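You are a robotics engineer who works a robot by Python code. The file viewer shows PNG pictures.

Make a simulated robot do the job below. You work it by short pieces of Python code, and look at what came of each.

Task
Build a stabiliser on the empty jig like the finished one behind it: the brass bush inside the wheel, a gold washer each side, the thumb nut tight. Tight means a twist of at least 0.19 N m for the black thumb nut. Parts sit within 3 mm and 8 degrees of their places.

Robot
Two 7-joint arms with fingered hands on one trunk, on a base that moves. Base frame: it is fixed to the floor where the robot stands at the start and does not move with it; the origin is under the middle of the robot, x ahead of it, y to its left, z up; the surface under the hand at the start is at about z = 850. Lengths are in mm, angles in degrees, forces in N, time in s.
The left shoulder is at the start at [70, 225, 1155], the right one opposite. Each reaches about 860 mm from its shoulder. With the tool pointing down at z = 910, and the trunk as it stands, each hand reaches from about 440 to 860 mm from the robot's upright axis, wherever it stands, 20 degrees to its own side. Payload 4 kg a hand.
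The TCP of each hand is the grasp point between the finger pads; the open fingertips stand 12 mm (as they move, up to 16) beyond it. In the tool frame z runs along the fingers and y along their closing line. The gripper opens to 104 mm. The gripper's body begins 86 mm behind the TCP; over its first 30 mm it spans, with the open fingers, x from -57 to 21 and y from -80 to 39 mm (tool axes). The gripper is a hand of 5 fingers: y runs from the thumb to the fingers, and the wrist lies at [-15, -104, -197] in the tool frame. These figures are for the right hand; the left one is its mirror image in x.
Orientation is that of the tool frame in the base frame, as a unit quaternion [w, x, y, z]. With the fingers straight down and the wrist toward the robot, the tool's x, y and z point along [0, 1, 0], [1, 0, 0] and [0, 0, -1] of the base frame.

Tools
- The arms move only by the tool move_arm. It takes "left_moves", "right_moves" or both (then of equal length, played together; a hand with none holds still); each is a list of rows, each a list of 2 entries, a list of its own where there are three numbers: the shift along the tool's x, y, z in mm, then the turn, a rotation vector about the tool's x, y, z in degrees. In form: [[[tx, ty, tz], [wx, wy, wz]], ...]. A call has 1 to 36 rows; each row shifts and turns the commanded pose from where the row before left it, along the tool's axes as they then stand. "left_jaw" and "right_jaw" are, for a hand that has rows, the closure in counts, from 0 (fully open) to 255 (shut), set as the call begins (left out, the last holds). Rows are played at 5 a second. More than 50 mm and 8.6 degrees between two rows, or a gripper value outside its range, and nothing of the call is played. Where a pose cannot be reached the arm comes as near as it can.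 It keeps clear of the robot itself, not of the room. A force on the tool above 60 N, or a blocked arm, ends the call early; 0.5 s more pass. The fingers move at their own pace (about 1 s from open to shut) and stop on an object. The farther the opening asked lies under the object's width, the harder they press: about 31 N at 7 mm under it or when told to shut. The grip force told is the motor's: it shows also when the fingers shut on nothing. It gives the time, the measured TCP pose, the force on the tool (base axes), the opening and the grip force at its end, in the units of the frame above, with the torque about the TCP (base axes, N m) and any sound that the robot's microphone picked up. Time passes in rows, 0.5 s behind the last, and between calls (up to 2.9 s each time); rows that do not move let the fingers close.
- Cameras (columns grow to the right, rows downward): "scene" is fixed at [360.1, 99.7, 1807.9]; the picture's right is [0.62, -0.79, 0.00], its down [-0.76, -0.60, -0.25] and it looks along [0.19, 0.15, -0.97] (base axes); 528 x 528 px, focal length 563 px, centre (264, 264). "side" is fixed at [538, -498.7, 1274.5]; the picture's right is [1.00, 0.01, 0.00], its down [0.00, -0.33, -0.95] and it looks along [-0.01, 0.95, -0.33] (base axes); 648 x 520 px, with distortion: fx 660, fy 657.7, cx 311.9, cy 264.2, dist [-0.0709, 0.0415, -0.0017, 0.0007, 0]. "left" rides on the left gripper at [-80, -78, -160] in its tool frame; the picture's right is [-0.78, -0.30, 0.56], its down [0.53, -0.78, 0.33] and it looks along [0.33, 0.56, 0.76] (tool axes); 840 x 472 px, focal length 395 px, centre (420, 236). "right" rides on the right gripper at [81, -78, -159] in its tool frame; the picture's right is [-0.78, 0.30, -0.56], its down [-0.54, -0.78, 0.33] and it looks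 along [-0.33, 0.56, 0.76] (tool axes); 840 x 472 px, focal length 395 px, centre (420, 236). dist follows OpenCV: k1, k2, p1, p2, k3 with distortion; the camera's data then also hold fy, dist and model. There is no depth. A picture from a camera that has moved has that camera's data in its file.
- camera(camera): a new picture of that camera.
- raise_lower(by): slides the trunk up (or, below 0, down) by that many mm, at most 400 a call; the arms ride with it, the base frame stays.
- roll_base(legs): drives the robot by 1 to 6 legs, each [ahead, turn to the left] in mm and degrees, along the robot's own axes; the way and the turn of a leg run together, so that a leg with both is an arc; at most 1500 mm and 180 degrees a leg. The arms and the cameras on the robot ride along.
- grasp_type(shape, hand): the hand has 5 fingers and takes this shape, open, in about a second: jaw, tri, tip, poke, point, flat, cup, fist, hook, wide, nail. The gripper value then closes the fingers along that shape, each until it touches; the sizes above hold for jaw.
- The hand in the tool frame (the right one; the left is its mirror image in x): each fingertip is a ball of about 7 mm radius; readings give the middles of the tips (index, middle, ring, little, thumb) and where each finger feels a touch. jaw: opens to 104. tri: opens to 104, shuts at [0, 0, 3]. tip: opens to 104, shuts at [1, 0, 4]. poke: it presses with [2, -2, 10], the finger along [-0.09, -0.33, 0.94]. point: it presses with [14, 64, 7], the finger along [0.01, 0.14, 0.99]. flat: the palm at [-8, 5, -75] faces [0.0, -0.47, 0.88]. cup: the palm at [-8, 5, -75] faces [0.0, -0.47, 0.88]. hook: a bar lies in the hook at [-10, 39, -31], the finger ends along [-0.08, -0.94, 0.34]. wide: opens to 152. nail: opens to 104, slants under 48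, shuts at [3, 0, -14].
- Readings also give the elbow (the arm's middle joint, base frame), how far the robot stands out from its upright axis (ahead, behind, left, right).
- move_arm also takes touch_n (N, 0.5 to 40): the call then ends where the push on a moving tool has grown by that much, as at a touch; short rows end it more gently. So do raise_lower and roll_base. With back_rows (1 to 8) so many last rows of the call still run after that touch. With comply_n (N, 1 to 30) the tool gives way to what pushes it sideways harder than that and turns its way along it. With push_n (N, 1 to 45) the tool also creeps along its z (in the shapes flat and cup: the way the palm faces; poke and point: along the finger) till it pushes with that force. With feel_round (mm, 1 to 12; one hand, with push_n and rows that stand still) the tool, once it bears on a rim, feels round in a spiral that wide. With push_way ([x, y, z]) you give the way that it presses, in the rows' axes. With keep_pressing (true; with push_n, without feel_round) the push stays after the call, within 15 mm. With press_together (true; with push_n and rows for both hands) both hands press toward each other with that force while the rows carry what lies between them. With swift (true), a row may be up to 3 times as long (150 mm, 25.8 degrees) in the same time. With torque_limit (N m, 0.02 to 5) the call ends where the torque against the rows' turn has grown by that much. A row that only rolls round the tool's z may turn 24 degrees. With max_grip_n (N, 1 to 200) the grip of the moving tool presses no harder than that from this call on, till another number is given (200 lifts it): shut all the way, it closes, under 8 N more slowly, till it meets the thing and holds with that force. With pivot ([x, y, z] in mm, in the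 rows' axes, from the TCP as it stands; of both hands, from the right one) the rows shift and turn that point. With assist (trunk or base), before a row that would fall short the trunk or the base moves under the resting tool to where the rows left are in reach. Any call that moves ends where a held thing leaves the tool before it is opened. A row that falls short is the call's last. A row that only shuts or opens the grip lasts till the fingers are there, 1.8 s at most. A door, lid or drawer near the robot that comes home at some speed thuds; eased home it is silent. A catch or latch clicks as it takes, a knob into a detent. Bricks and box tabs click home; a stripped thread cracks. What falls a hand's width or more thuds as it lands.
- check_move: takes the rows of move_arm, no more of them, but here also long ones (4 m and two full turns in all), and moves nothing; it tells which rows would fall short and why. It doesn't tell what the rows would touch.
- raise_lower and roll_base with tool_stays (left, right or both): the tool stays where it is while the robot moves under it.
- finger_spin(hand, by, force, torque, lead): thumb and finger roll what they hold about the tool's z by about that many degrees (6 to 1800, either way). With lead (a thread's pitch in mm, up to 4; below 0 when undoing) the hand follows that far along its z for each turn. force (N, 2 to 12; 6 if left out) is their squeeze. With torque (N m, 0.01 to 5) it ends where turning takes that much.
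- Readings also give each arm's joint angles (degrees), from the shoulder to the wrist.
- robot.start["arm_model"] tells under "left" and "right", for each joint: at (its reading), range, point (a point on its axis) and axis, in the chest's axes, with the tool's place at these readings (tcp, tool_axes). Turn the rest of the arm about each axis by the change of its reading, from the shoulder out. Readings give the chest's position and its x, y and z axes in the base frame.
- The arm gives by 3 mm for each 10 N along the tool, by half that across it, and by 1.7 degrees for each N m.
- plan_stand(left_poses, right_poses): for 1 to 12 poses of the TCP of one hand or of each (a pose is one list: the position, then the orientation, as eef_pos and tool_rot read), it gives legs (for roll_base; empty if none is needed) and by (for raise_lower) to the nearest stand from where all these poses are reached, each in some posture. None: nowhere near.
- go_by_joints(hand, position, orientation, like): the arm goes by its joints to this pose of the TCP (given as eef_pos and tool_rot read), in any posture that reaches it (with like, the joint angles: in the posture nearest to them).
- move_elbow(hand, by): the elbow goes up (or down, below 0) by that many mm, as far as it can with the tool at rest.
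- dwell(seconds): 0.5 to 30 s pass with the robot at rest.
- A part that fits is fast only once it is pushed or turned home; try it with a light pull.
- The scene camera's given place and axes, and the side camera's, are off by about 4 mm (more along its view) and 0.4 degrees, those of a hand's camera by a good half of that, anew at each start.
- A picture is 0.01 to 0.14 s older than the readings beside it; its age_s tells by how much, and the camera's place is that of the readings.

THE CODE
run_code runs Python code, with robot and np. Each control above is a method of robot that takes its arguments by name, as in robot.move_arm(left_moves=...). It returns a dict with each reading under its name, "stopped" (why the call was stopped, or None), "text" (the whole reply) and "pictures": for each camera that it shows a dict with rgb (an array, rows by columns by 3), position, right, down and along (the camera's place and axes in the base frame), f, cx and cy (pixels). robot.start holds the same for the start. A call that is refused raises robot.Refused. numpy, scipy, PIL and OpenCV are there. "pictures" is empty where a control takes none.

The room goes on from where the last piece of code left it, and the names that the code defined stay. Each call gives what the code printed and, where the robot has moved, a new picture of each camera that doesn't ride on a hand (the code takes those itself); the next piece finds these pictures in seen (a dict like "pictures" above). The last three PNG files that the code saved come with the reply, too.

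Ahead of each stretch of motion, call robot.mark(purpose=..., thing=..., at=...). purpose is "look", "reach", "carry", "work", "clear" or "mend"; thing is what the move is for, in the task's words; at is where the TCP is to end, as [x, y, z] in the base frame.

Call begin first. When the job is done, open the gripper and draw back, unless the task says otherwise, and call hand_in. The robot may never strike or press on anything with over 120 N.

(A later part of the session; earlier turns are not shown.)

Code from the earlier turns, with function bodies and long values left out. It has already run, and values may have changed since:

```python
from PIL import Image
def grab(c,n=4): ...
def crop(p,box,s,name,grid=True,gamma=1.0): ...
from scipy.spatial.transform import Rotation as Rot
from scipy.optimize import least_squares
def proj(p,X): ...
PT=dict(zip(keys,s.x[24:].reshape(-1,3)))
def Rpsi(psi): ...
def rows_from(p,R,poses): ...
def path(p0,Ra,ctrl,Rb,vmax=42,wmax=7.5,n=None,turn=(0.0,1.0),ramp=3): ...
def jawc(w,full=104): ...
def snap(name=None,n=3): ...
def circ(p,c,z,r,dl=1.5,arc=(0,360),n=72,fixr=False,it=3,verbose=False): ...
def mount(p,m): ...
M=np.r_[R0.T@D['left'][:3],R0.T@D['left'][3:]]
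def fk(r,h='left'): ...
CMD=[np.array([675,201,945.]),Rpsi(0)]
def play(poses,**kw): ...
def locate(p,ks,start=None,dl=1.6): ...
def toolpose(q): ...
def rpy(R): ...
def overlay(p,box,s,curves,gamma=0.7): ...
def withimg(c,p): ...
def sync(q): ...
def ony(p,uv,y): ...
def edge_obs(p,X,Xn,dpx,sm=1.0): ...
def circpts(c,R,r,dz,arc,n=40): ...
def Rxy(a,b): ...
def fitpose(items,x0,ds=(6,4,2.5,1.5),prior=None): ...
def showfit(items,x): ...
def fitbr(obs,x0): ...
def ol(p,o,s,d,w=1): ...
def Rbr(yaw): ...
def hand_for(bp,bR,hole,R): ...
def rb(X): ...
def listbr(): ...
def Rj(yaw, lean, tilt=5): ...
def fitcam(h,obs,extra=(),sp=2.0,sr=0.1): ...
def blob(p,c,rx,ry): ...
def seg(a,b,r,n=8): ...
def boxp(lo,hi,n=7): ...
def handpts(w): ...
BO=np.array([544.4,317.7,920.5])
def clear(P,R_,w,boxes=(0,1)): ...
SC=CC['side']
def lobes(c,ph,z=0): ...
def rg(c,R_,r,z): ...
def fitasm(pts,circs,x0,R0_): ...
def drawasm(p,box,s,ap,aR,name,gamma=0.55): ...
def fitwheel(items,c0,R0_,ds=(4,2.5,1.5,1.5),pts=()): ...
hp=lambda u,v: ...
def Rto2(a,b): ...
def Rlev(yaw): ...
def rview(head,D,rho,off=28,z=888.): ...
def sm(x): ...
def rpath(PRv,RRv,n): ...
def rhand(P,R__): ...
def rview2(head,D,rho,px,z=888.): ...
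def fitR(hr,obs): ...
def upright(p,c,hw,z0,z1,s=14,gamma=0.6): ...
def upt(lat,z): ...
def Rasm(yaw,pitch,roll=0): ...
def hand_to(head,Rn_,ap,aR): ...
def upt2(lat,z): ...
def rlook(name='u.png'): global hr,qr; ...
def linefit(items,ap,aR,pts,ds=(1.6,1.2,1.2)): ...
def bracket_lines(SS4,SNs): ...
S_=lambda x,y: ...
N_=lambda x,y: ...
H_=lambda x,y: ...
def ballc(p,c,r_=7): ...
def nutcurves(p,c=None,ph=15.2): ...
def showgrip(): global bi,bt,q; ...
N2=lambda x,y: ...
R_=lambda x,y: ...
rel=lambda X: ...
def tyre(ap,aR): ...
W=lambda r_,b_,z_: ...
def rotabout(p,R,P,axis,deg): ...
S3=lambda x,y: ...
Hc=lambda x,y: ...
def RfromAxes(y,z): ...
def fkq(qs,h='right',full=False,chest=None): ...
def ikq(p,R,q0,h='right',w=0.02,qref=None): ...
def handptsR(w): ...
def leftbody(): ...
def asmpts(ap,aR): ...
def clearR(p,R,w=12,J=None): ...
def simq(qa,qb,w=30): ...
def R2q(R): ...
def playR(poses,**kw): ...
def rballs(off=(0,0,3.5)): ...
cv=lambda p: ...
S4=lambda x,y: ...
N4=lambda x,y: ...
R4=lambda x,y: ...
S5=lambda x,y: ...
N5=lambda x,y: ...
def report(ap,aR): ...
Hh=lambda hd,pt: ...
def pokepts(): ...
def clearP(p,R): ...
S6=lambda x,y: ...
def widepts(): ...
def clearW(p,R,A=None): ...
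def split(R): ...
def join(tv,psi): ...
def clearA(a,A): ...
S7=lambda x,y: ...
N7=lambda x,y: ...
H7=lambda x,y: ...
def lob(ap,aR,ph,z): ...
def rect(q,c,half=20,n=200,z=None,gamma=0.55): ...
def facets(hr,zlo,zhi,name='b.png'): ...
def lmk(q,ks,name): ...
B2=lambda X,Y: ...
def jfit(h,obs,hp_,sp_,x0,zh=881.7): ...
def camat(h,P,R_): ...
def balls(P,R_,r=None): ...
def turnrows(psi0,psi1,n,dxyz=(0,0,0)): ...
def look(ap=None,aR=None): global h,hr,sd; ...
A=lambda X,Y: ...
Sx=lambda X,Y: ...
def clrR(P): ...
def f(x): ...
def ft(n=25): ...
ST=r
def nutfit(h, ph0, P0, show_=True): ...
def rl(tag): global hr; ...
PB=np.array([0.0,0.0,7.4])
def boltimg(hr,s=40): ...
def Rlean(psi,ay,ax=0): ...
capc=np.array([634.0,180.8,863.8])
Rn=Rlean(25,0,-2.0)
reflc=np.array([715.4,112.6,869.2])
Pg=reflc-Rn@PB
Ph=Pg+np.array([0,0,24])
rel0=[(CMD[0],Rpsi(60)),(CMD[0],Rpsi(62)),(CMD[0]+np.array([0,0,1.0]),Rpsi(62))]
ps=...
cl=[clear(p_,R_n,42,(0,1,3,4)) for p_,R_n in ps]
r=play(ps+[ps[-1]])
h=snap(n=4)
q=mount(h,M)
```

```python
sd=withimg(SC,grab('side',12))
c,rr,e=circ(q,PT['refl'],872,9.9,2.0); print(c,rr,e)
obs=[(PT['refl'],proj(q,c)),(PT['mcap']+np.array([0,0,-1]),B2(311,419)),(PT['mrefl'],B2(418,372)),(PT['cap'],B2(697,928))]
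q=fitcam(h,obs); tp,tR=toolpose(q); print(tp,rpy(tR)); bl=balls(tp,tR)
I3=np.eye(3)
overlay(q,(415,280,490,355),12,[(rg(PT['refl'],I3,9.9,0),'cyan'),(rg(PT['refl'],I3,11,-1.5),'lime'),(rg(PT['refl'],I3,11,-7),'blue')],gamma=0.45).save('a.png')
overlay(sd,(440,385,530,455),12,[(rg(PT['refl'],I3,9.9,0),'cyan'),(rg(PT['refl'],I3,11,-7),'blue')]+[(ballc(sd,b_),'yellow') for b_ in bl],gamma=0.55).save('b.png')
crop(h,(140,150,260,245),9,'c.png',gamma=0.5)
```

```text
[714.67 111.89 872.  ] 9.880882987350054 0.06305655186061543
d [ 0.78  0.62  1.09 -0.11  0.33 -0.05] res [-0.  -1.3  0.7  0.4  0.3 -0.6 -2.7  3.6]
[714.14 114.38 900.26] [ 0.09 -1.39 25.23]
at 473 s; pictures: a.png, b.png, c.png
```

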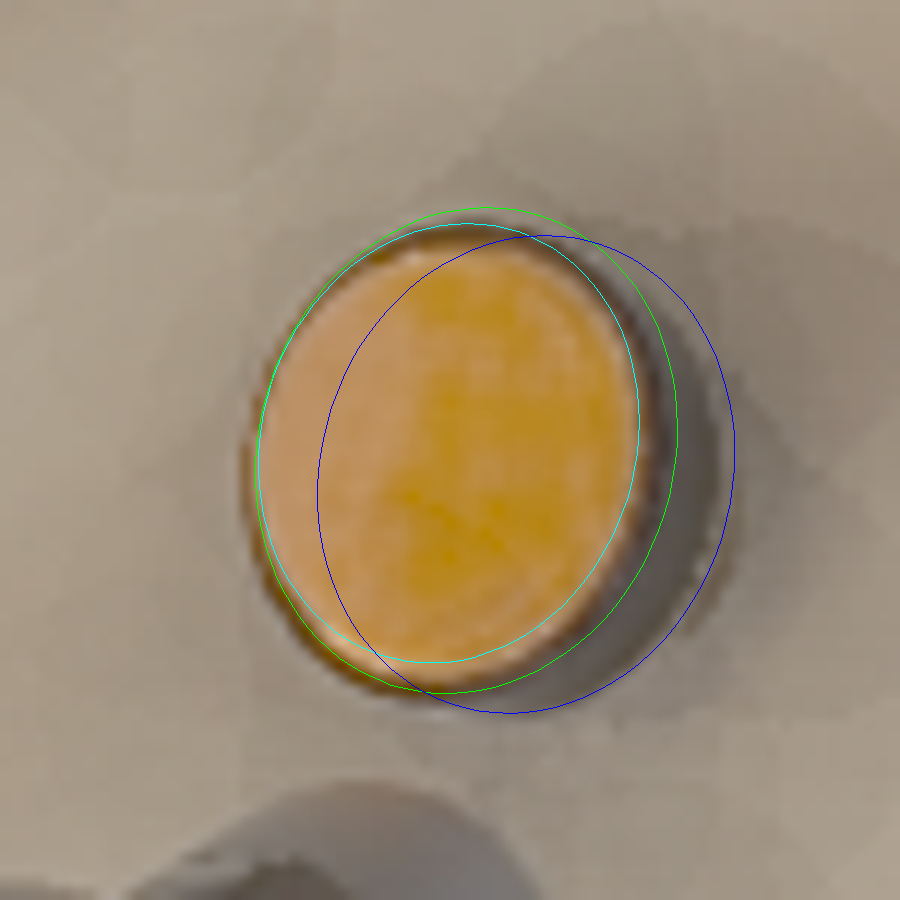

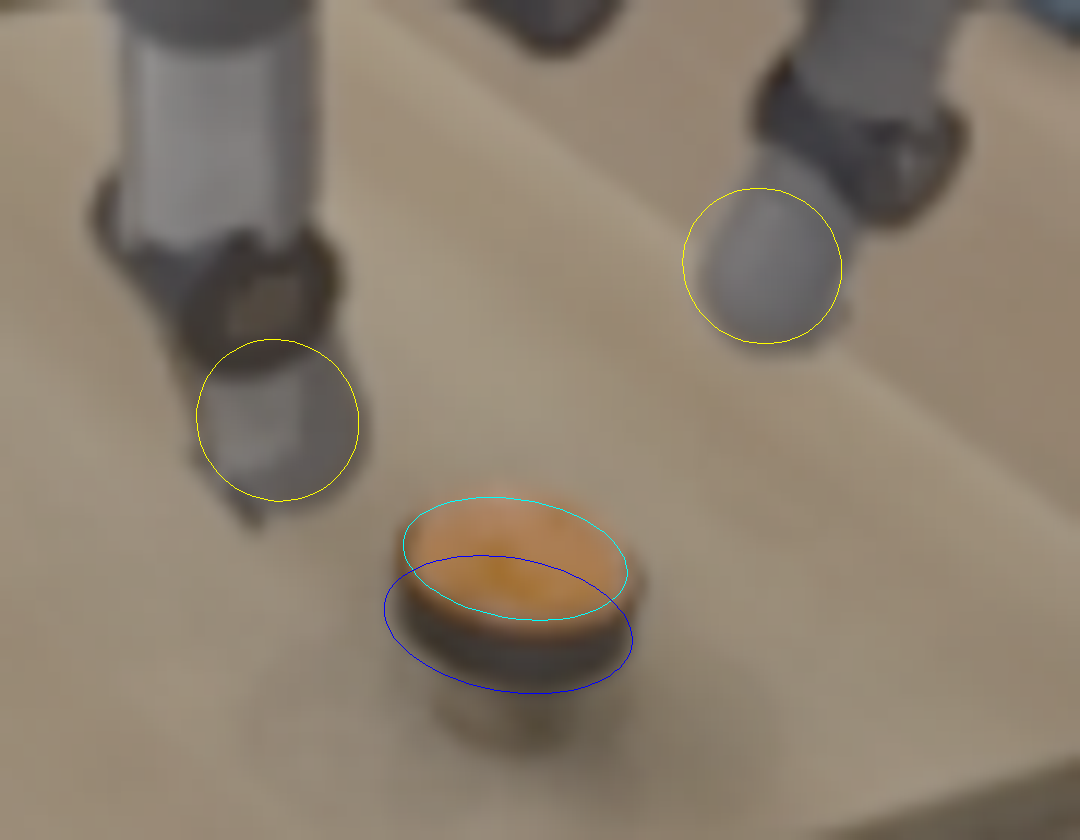

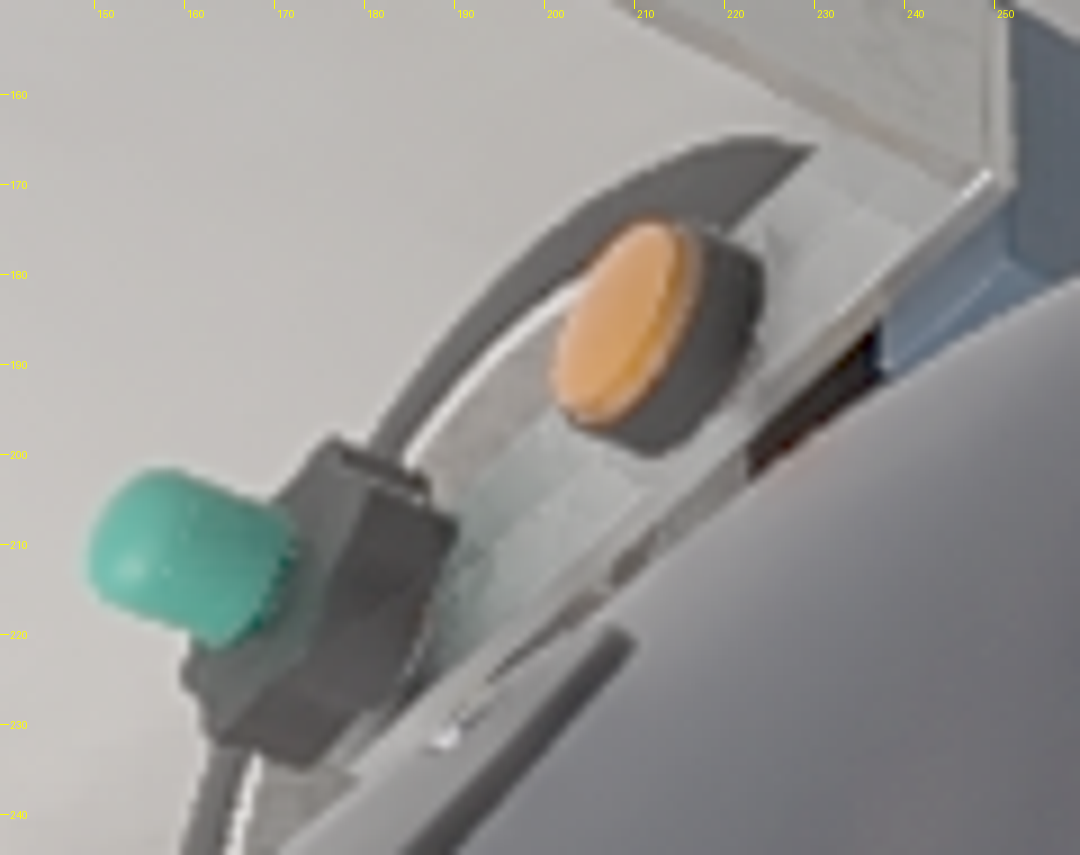

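```python
CMD[0]=tp.copy()
PB=np.array([0.0,-0.2,7.4])
tgt=np.array([714.86,112.35,868.9]); Pg=tgt-CMD[1]@PB; print(Pg)
f0=fk(ST)[0].copy(); c0=CMD[0].copy()
ps=path(CMD[0],CMD[1],[Pg+np.array([0,0,8]),Pg],CMD[1],vmax=8)
r=play(ps+[ps[-1]],left_jaw=jawc(33),max_grip_n=7,touch_n=4); print(fk(r)[0]-f0,CMD[0]-c0)
h=snap(n=4); sd=withimg(SC,grab('side',12))
q0=mount(h,M); c,rr,e=circ(q0,PT['refl'],872,9.9,2.5); tpm,tRm=toolpose(q0); bl=balls(tpm,tRm); print(c,rr,e,tpm,'mid-c tool',tRm.T@((bl[0]+bl[1])/2-c))
overlay(q0,(385,255,470,375),8,[(rg(c,I3,9.9,0),'cyan'),(rg(c,I3,10.7,-6.5),'blue')]+[(ballc(q0,b_),'yellow') for b_ in bl],gamma=0.45).save('a.png')
overlay(sd,(440,395,530,465),12,[(rg(c,I3,9.9,0),'cyan'),(rg(c,I3,10.7,-6.5),'blue')]+[(ballc(sd,b_),'yellow') for b_ in bl],gamma=0.55).save('b.png')
```

```text
[714.81 112.33 876.3 ]
t 474.4 stop None | pos [716.9 112.7 875. ] rpy [-0.07 -1.81 25.16] F [-0.1, -0.6, -0.3] T [-0.03, 0.02, -0.02] w 35.1 gf 0.0
    left_fingertips: [[0.1, 22.4, 4.2], [7.9, -3.8, -47.2], [25.0, -7.1, -55.3], [35.7, -8.2, -62.0], [-0.3, -25.9, 2.4]]
    left joints allow a turn about the tool's z of: [100.0, -40.0]
   cmd [714.81 112.33 876.3 ] fk [716.39 112.29 875.54]
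[  1.01  -2.75 -23.27] [  0.67  -2.05 -23.96]
[715.29 111.4  872.  ] 9.859374789899379 0.084035174335677 [716.1  112.01 875.36] mid-c tool [ 0.1  -0.16  3.67]
at 474 s; pictures: scene, side, a.png, b.png
```

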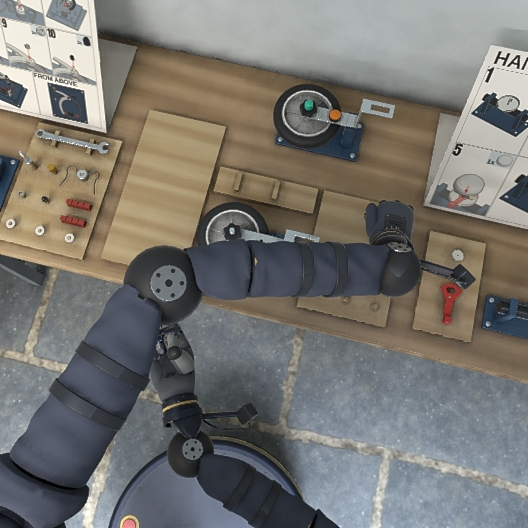

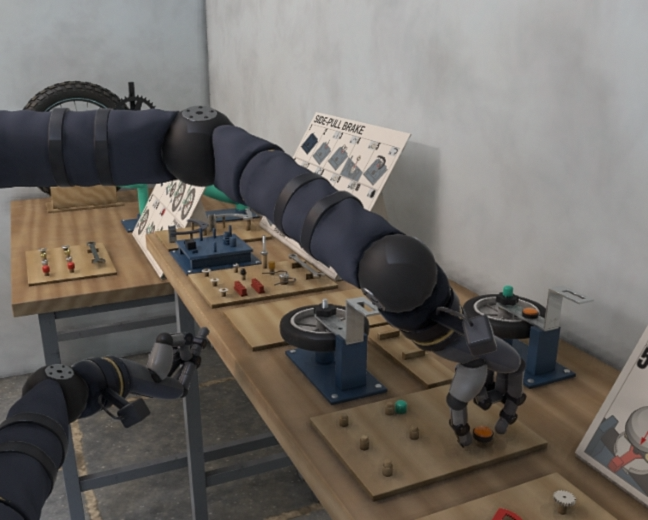

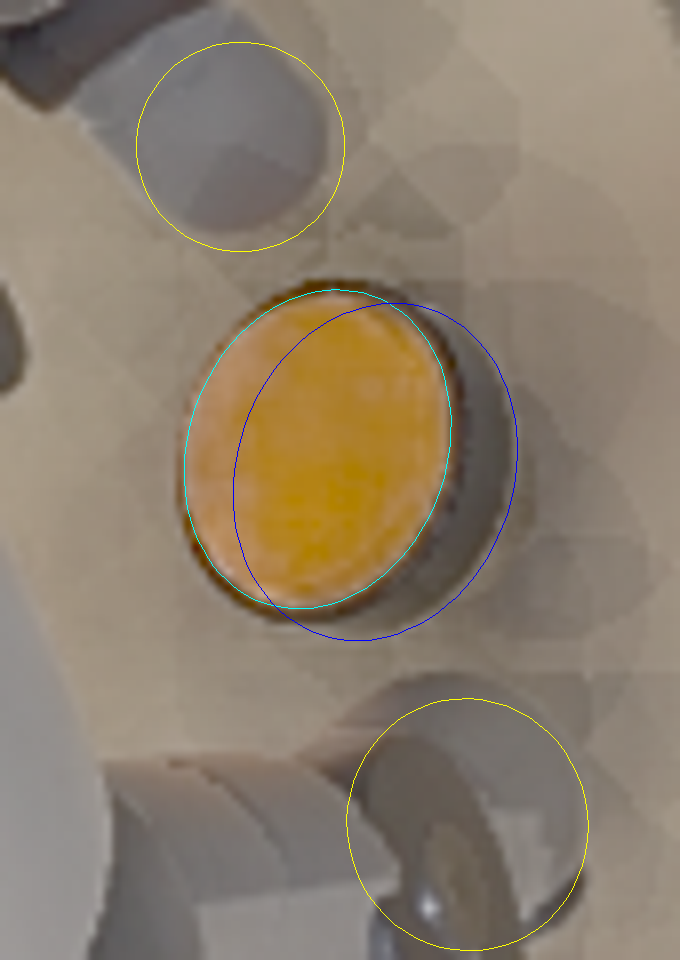

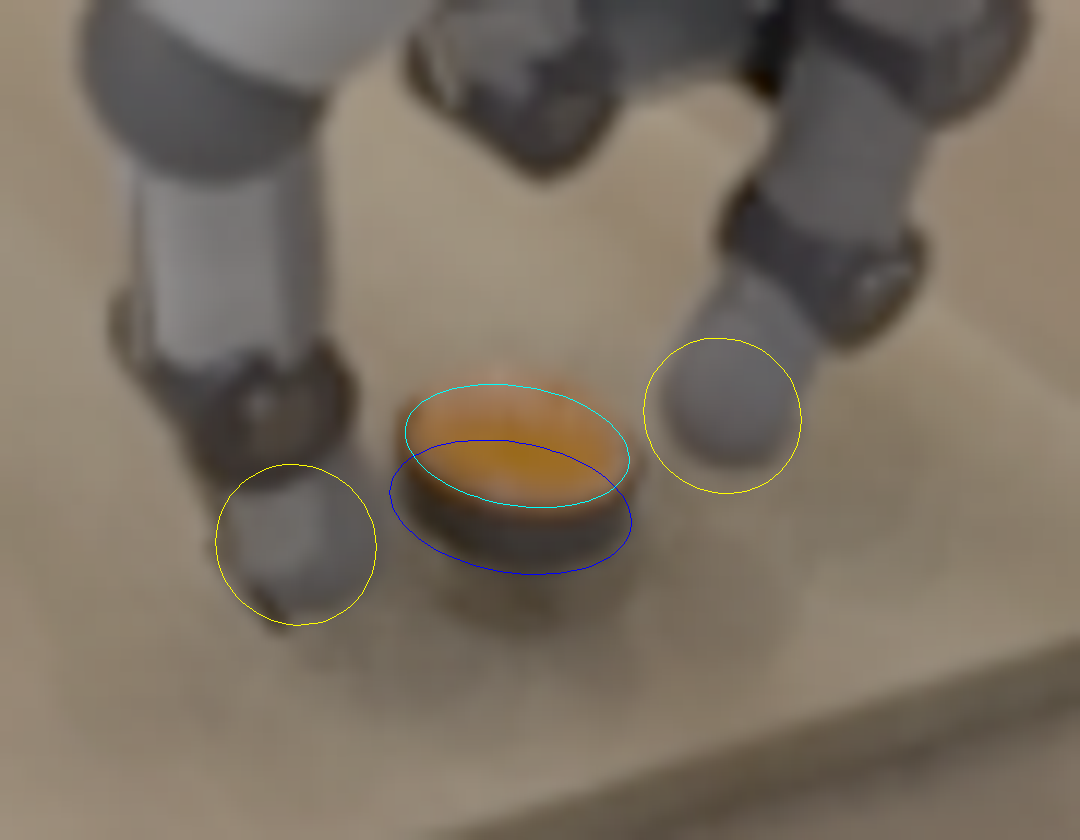

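```python
P=CMD[0]-0.4*CMD[1][:,1]+np.array([0,0,-0.3])
r=play([(P,CMD[1])]*6,left_jaw=jawc(8),max_grip_n=7)
h=snap(n=4); sd=withimg(SC,grab('side',12))
q0=mount(h,M); crop(h,(385,255,470,375),8,'a.png',gamma=0.45); crop(sd,(440,395,530,465),12,'b.png',gamma=0.55)
```

```text
t 476.3 stop None | pos [716.9 112.6 875.1] rpy [-0.07 -1.81 25.16] F [-0.4, 0.1, -0.6] T [0.04, 0.01, -0.01] w 17.4 gf 6.9
    left_mean force: [-0.05, -0.14, 0.22]
    left_fingertips: [[-0.4, 14.9, 3.7], [8.2, -2.9, -58.5], [24.9, -6.2, -63.5], [37.0, -5.9, -70.2], [-0.1, -17.6, 2.9]]
    left_touch: [[0.9, 9.7, 3.7], -, -, -, [0.5, -10.7, 3.2]]
    left joints allow a turn about the tool's z of: [100.0, -40.0]
   cmd [714.44 112.16 875.99] fk [716.57 112.79 875.54]
at 476 s; pictures: scene, side, a.png, b.png
```

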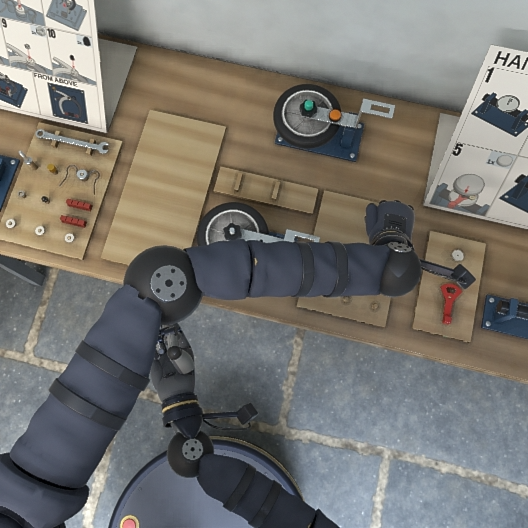

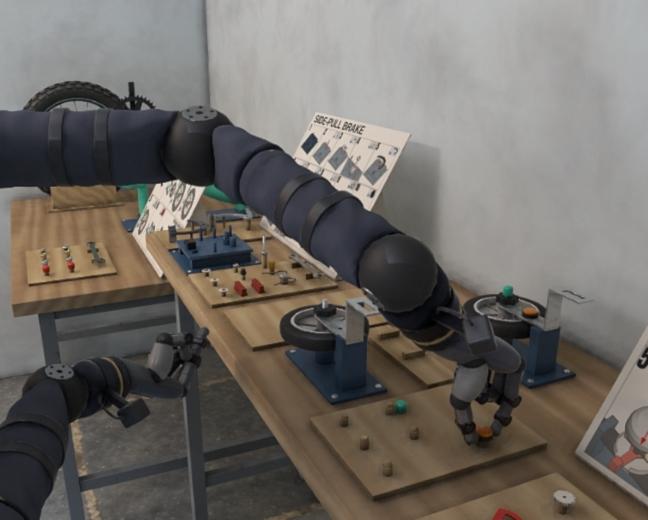

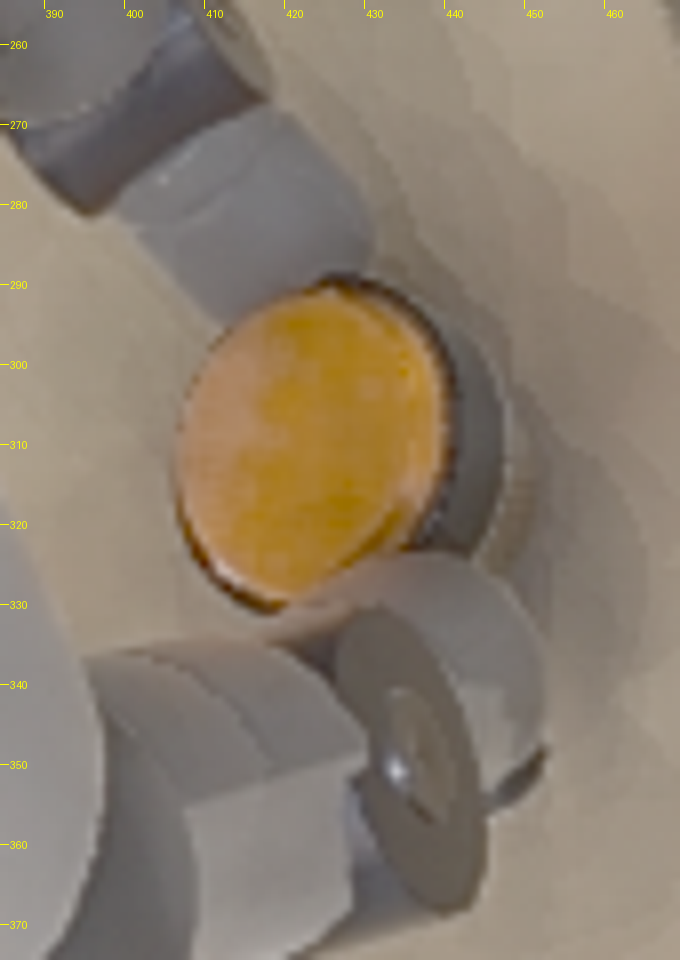

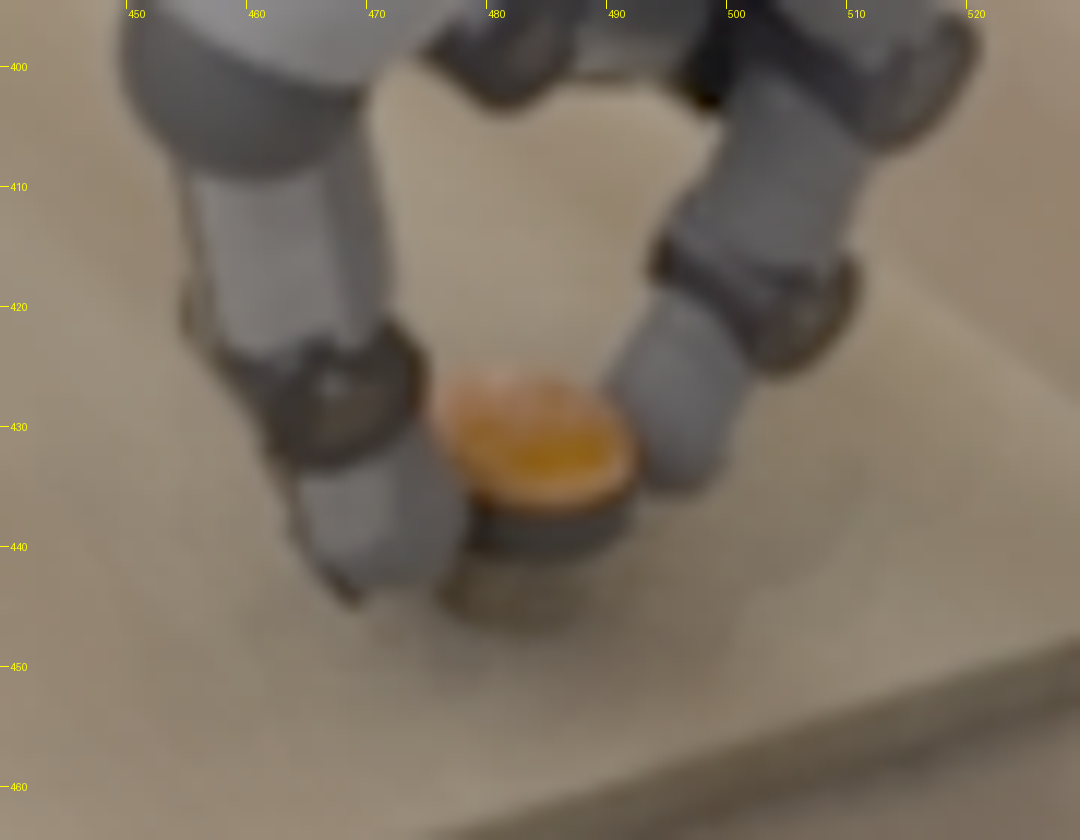

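```python
HOLE=BO+Rasm(-66.4,0,0)@np.array([48,0,0]); print(HOLE)
Ph=HOLE+np.array([0,0,3.5+17])-CMD[1]@PB
P0=CMD[0].copy()
up=[(P0+np.array([0,0,dz]),CMD[1]) for dz in (2.5,7,14)]
ps=path(up[-1][0],CMD[1],[P0+np.array([0,0,70]),np.array([690,190,1020.]),Ph+np.array([12,14,105]),Ph+np.array([-1,3,45]),Ph],CMD[1],vmax=36,ramp=2)
cl=[clear(p_,R_n,18,(0,1,3,4)) for p_,R_n in ps]; print(len(ps),cl)
assert min(cl)>9
robot.mark(purpose='carry',thing='orange reflector',at=[float(v) for v in Ph-np.array([0,0,17])])
r=play(up+ps+[ps[-1]]*2)
h=snap(n=4); sd=withimg(SC,grab('side',12)); hr=grab('right',16)
Image.fromarray(h['rgb']).resize((1680,944),Image.BICUBIC).save('a.png')
crop(sd,(300,275,390,345),12,'b.png',gamma=0.55)
upright(hr,HOLE+np.array([0,0,0]),35,915,965,s=16,gamma=0.55)[0].save('c.png')
```

```text
[563.62 273.71 920.5 ]
13 [61.1, 64.1, 59.2, 60.1, 53.6, 40.8, 40.2, 41.9, 42.6, 39.1, 31.9, 24.6, 17.5]
t 480.3 stop None | pos [565.3 271.5 946.9] rpy [-0.07 -1.81 25.16] F [-0.1, -0.2, -0.2] T [0.0, 0.0, 0.0] w 17.0 gf 7.0
    left_mean force: [0.14, -0.06, 0.02]
    left_fingertips: [[-0.4, 14.9, 3.7], [7.8, -1.5, -59.6], [25.3, -5.0, -65.2], [37.0, -5.9, -70.2], [0.3, -16.4, 2.9]]
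    left_touch: [[1.6, 10.5, 4.3], -, -, -, [1.3, -11.3, 3.7]]
    left joints allow a turn about the tool's z of: [220.0, -110.0]
   cmd [563.56 273.69 948.4 ] fk [564.94 271.98 947.15]
at 480 s; pictures: scene, side, a.png, b.png, c.png
```

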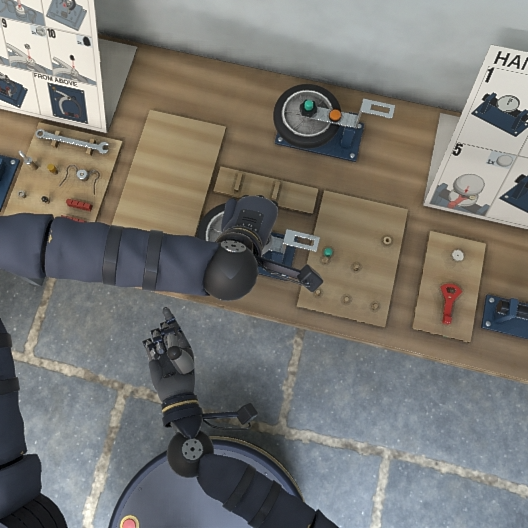

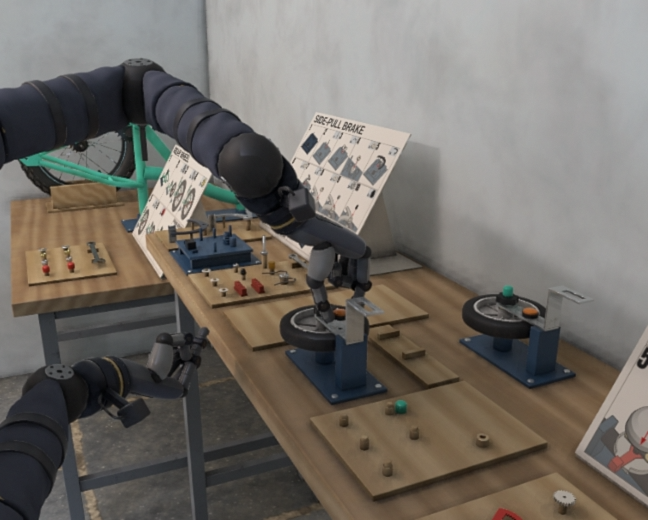

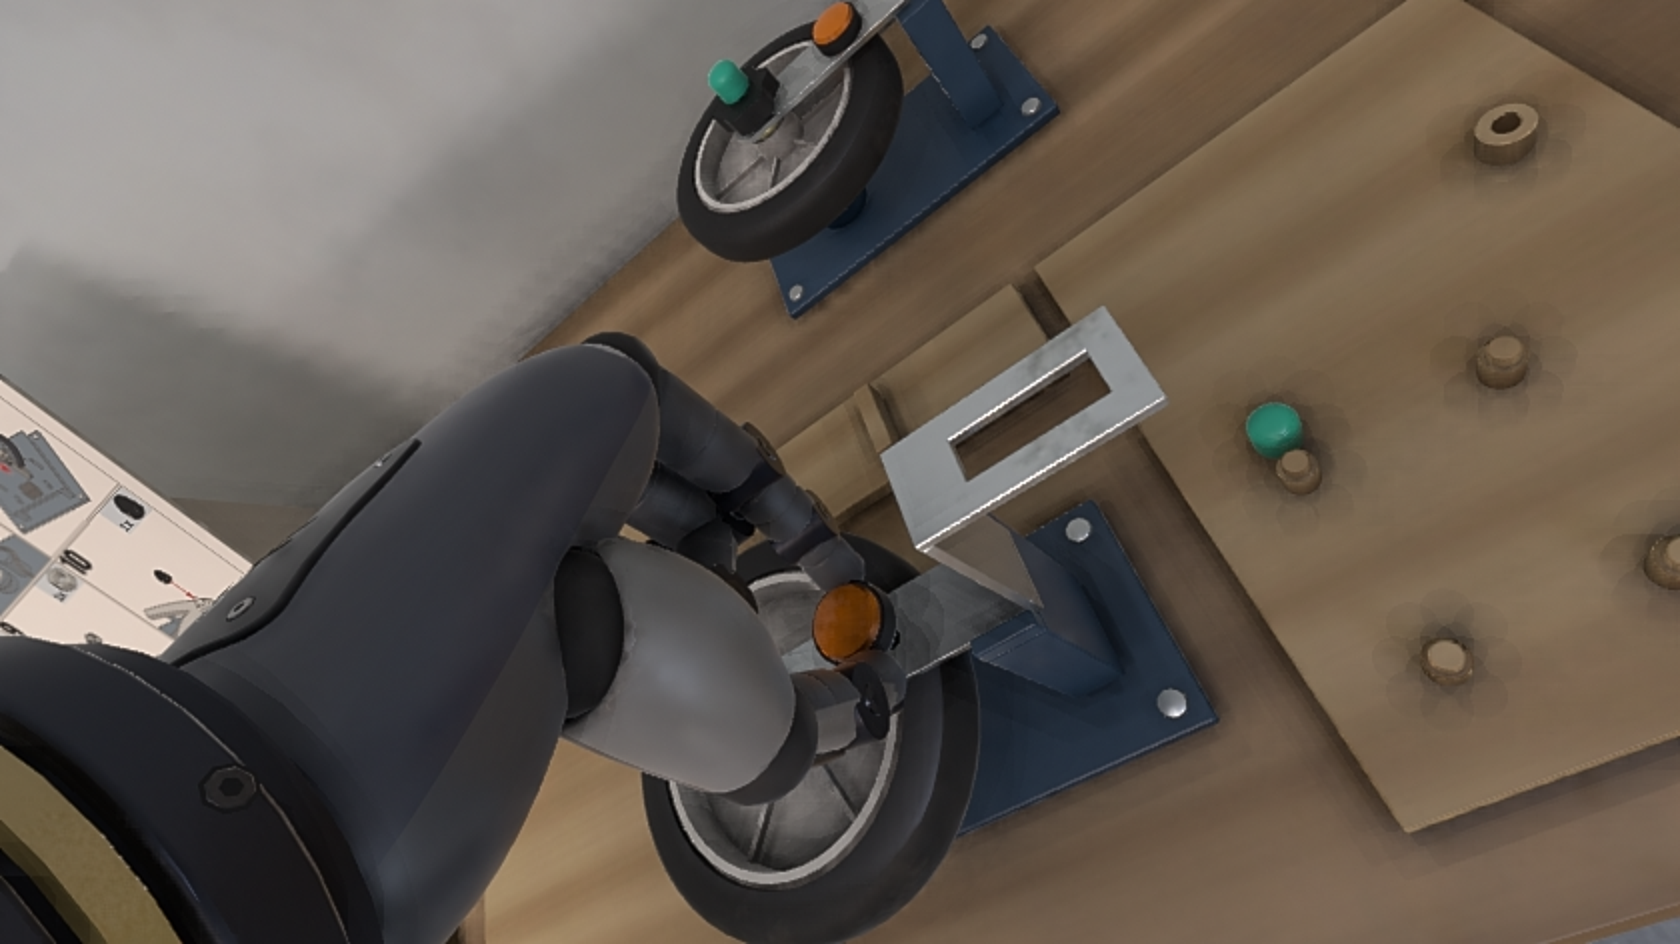

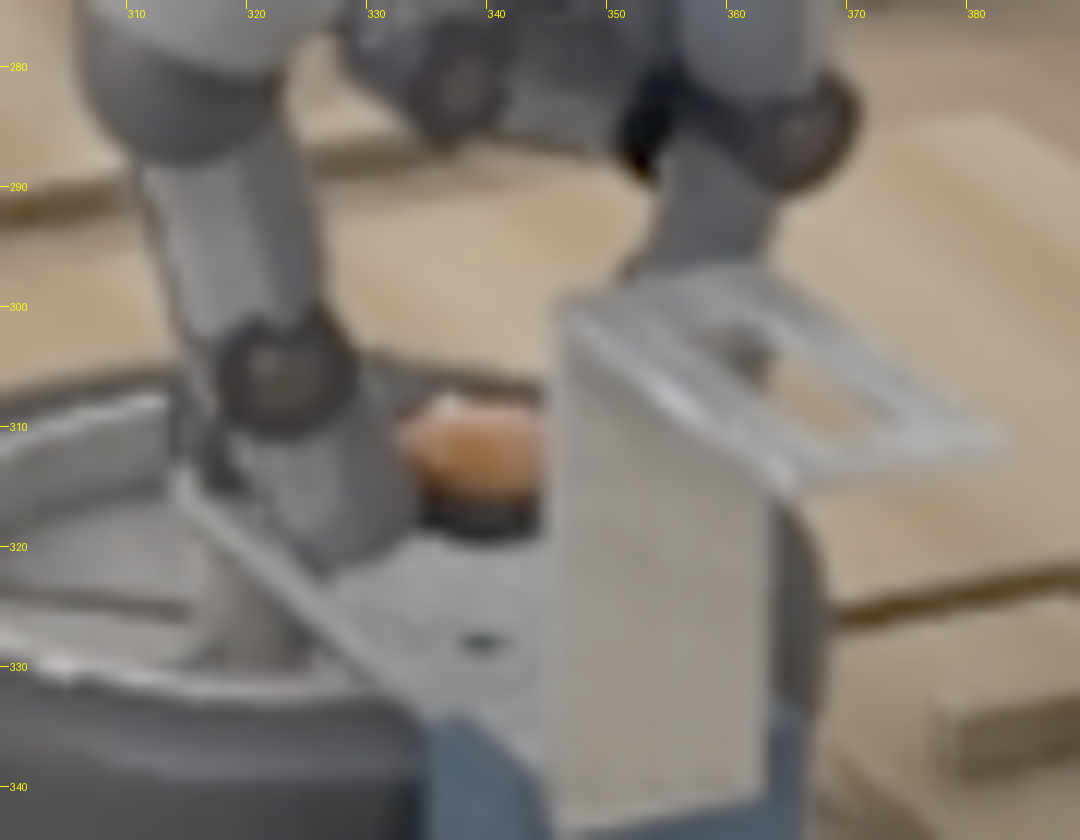

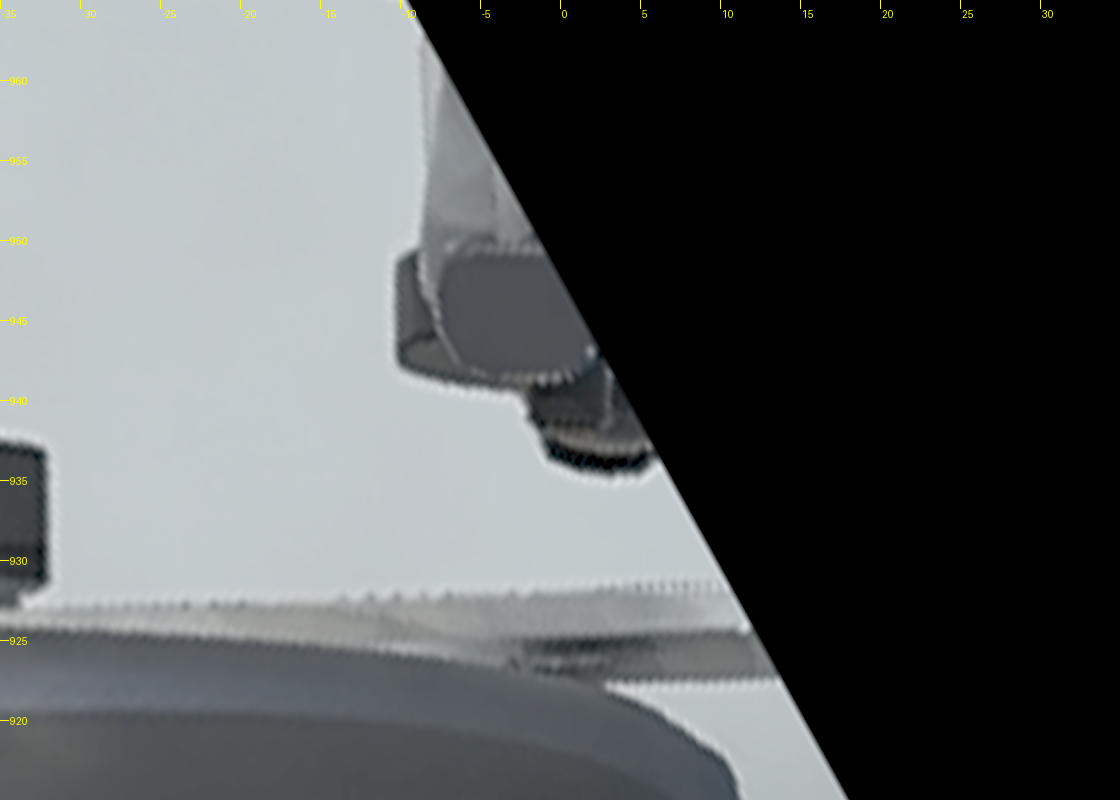

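```python
q=locate(h,['jC','jD','p1','p3','mB'],dl=2.0); BX=lmk(q,['jC','jD','p1','p3','p4','mB'],'c.png')
tp,tR=toolpose(q); print(tp,rpy(tR))
crop(h,(395,275,470,350),12,'a.png',gamma=0.4)
crop(h,(430,140,600,320),6,'b.png',gamma=0.6)
```

```text
jC [-0.13  0.53] 0.07;   jD [-0.24  0.55] 0.06;   p1 [-0.14  0.39] 0.13;   p3 [0.36 0.17] 0.07;   mB [0.62 1.57] 0.15;
  d [ 0.37 -0.31 -1.01 -0.    0.01 -0.03] res 0.26075859788545586 tcp [565.89 271.97 947.66] cmd [563.56 273.69 948.4 ]
[564.59 272.01 947.32] [ 0.06 -1.73 25.27]
at 480 s; pictures: c.png, a.png, b.png
```

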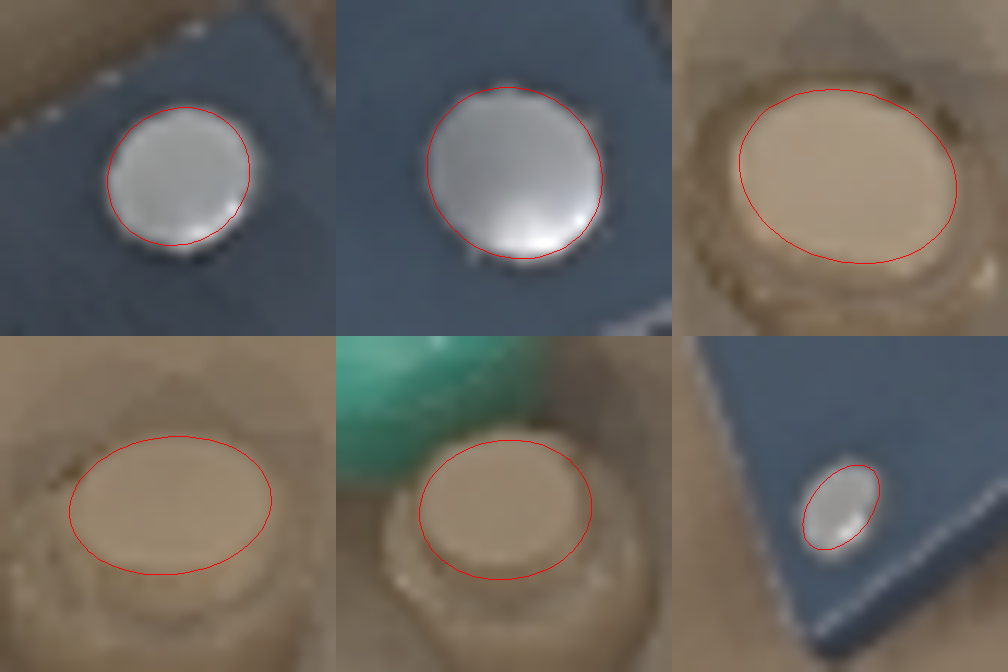

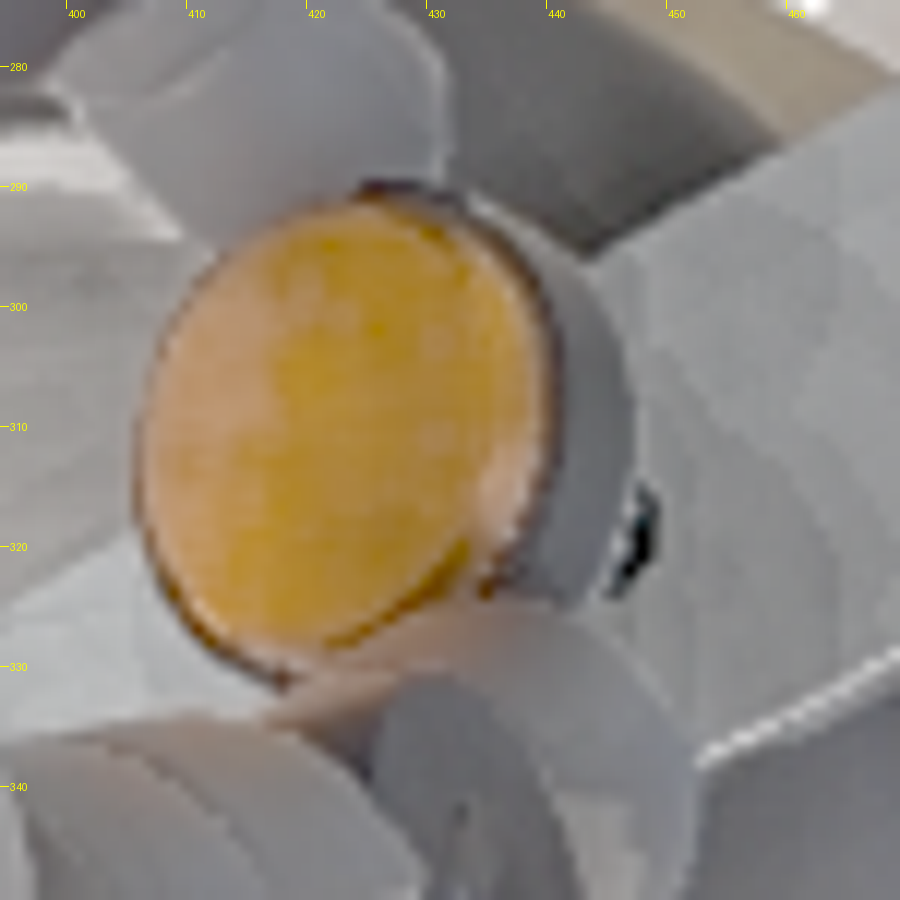

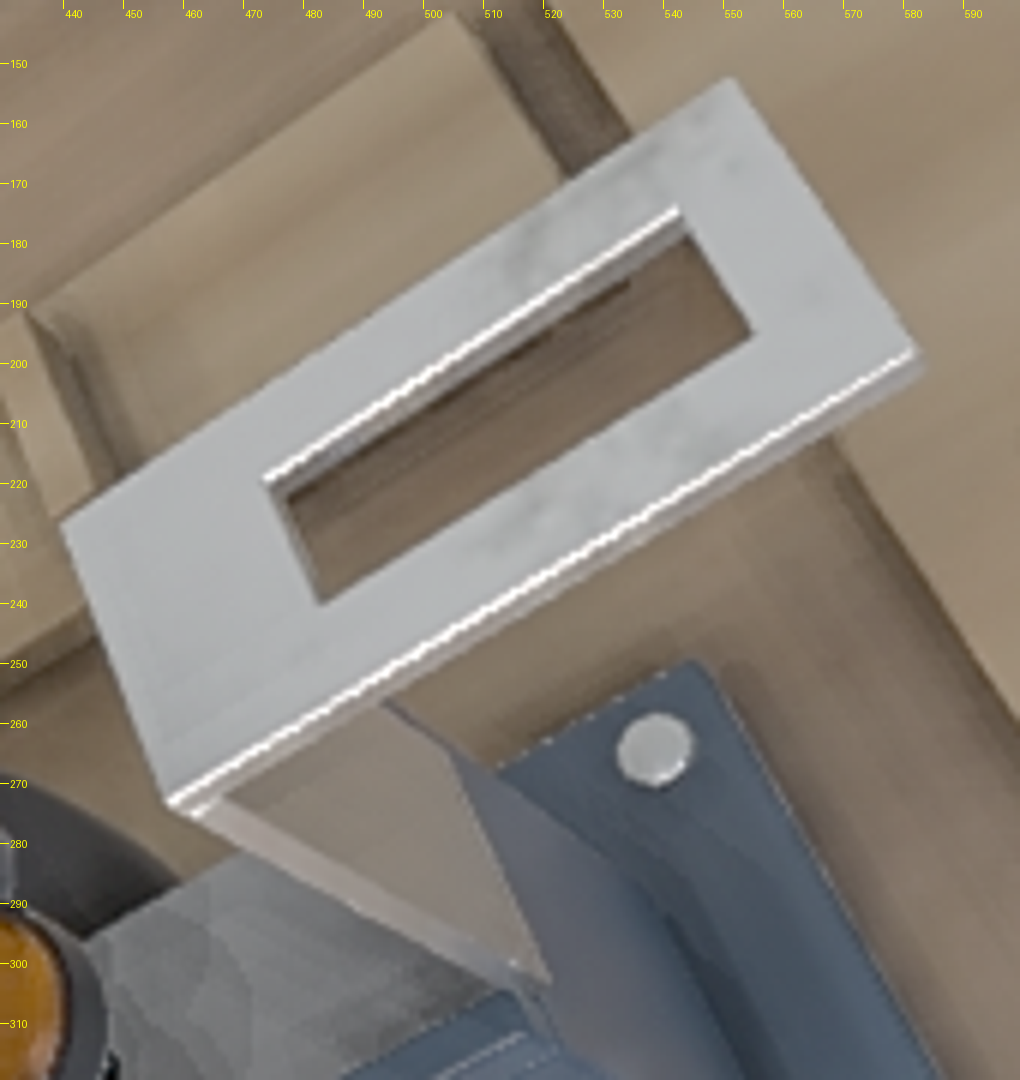

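```python
Bc=lambda X,Y: np.array([430+X/6-.5,140+Y/6-.5]); Ac=lambda X,Y: np.array([395+X/12-.5,275+Y/12-.5]); Sc=lambda X,Y: np.array([300+X/12-.8,275+Y/12-.5])
obs=[(PT[k],v) for k,v in q['obs'].items()]
q2,ap,aR=jfit(h,obs,[('tBL',Bc(60,525),1),('tFL',Bc(166,799),1),('tBR',Bc(731,77),1),('tFR',Bc(912,346),1)],[('S',Sc(480,642),1),('tBR',Sc(1010,432),.5)],[-66.4,0,0],zh=881.2)
HOLE=ap+aR@np.array([48,0,0]); print('hole',HOLE,ap,toolpose(q2)[0])
q=q2; tp,tR=toolpose(q)
def fitdisc(q,c0,rings,tiltw=3.0):
    th=np.radians(np.arange(0,360,1.0))
    def f(x):
        Rd=Rot.from_rotvec(np.radians([x[3],x[4],0])).as_matrix(); out=[(x[2]-c0[2])/0.4,x[3]/tiltw,x[4]/tiltw]
        for r_,z_,uvs in rings:
            P=proj(q,x[:3]+np.stack([r_*np.cos(th),r_*np.sin(th),np.full(360,z_)],1)@Rd.T)
            for uv in uvs:
                d=np.linalg.norm(P-uv,axis=1); i=d.argmin(); t=P[(i+1)%360]-P[i-1]; t/=np.linalg.norm(t); out.append((t[0]*(uv-P[i])[1]-t[1]*(uv-P[i])[0])/0.25)
        return np.array(out)
    s=least_squares(f,np.r_[c0,0,0],diff_step=1e-4,x_scale=1,loss='soft_l1'); print(np.round(s.x,2),np.round(s.fun,1)); return s.x[:3],Rot.from_rotvec(np.radians([s.x[3],s.x[4],0])).as_matrix()
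c0=tp+tR@np.array([0,0,3.6])
oc=[Ac(*p_) for p_ in [(360,202),(440,218),(500,260),(540,330),(550,410),(535,490),(500,545),(270,662),(205,632),(160,565),(140,480),(148,390),(190,295),(260,230)]]
bc=[Ac(*p_) for p_ in [(590,270),(622,335),(636,420),(630,500),(600,575)]]
rc,rR=fitdisc(q,c0,[(9.87,0,oc),(10.6,-6.3,bc)])
pin=rc+rR@np.array([0,0,-11]); print('pin',pin,'hole-pin',HOLE-pin)
overlay(q,(395,275,470,350),12,[(rg(rc,rR,9.87,0),'cyan'),(rg(rc,rR,10.6,-6.3),'blue'),(rg(HOLE,aR,3.2,0),'red'),(rg(rc,rR,2.8,-11),'yellow'),(np.array([ap+aR@[s_,11.6,0] for s_ in(30,80)]),'lime'),(np.array([ap+aR@[s_,-11.6,0] for s_ in(30,80)]),'lime')],gamma=0.4).save('a.png')
overlay(sd,(320,295,365,340),20,[(rg(rc,rR,9.87,0),'cyan'),(rg(rc,rR,10.6,-6.3),'blue'),(rg(HOLE,aR,3.2,0),'red'),(rg(rc,rR,2.8,-11),'yellow')],gamma=0.5).save('b.png')
im=upright(hr,HOLE,14,918,955,s=26,gamma=0.4)[0]; im.save('c.png')
```

```text
[  0.35  -0.35  -0.64   0.     0.03  -0.02 -66.07  -0.68  -0.12  -0.07  -0.04  -0.07] [-0.3 -0.4  0.2 -0.4  0.4 -0.2 -0.5  1.   0.9  0.1 -0.5  0.  -1.2  0.5  0.1 -0.3  1.2 -0.1  1.4  0.2  0.8  1. ]
hole [564.09 274.23 920.99] [544.62 318.1  920.42] [564.51 271.98 947.68]
[564.11 272.47 944.12   3.13  -0.21] [ 0.1  1.  -0.1 -2.1 -2.2 -0.5  0.7  0.7  0.4 -2.7 -0.4  1.3  0.  -0.3  0.2  0.9  0.1  3.9  1.5 -0.2  0.1 -0.7]
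pin [564.15 273.07 933.14] hole-pin [ -0.06   1.16 -12.15]
at 480 s; pictures: a.png, b.png, c.png
```

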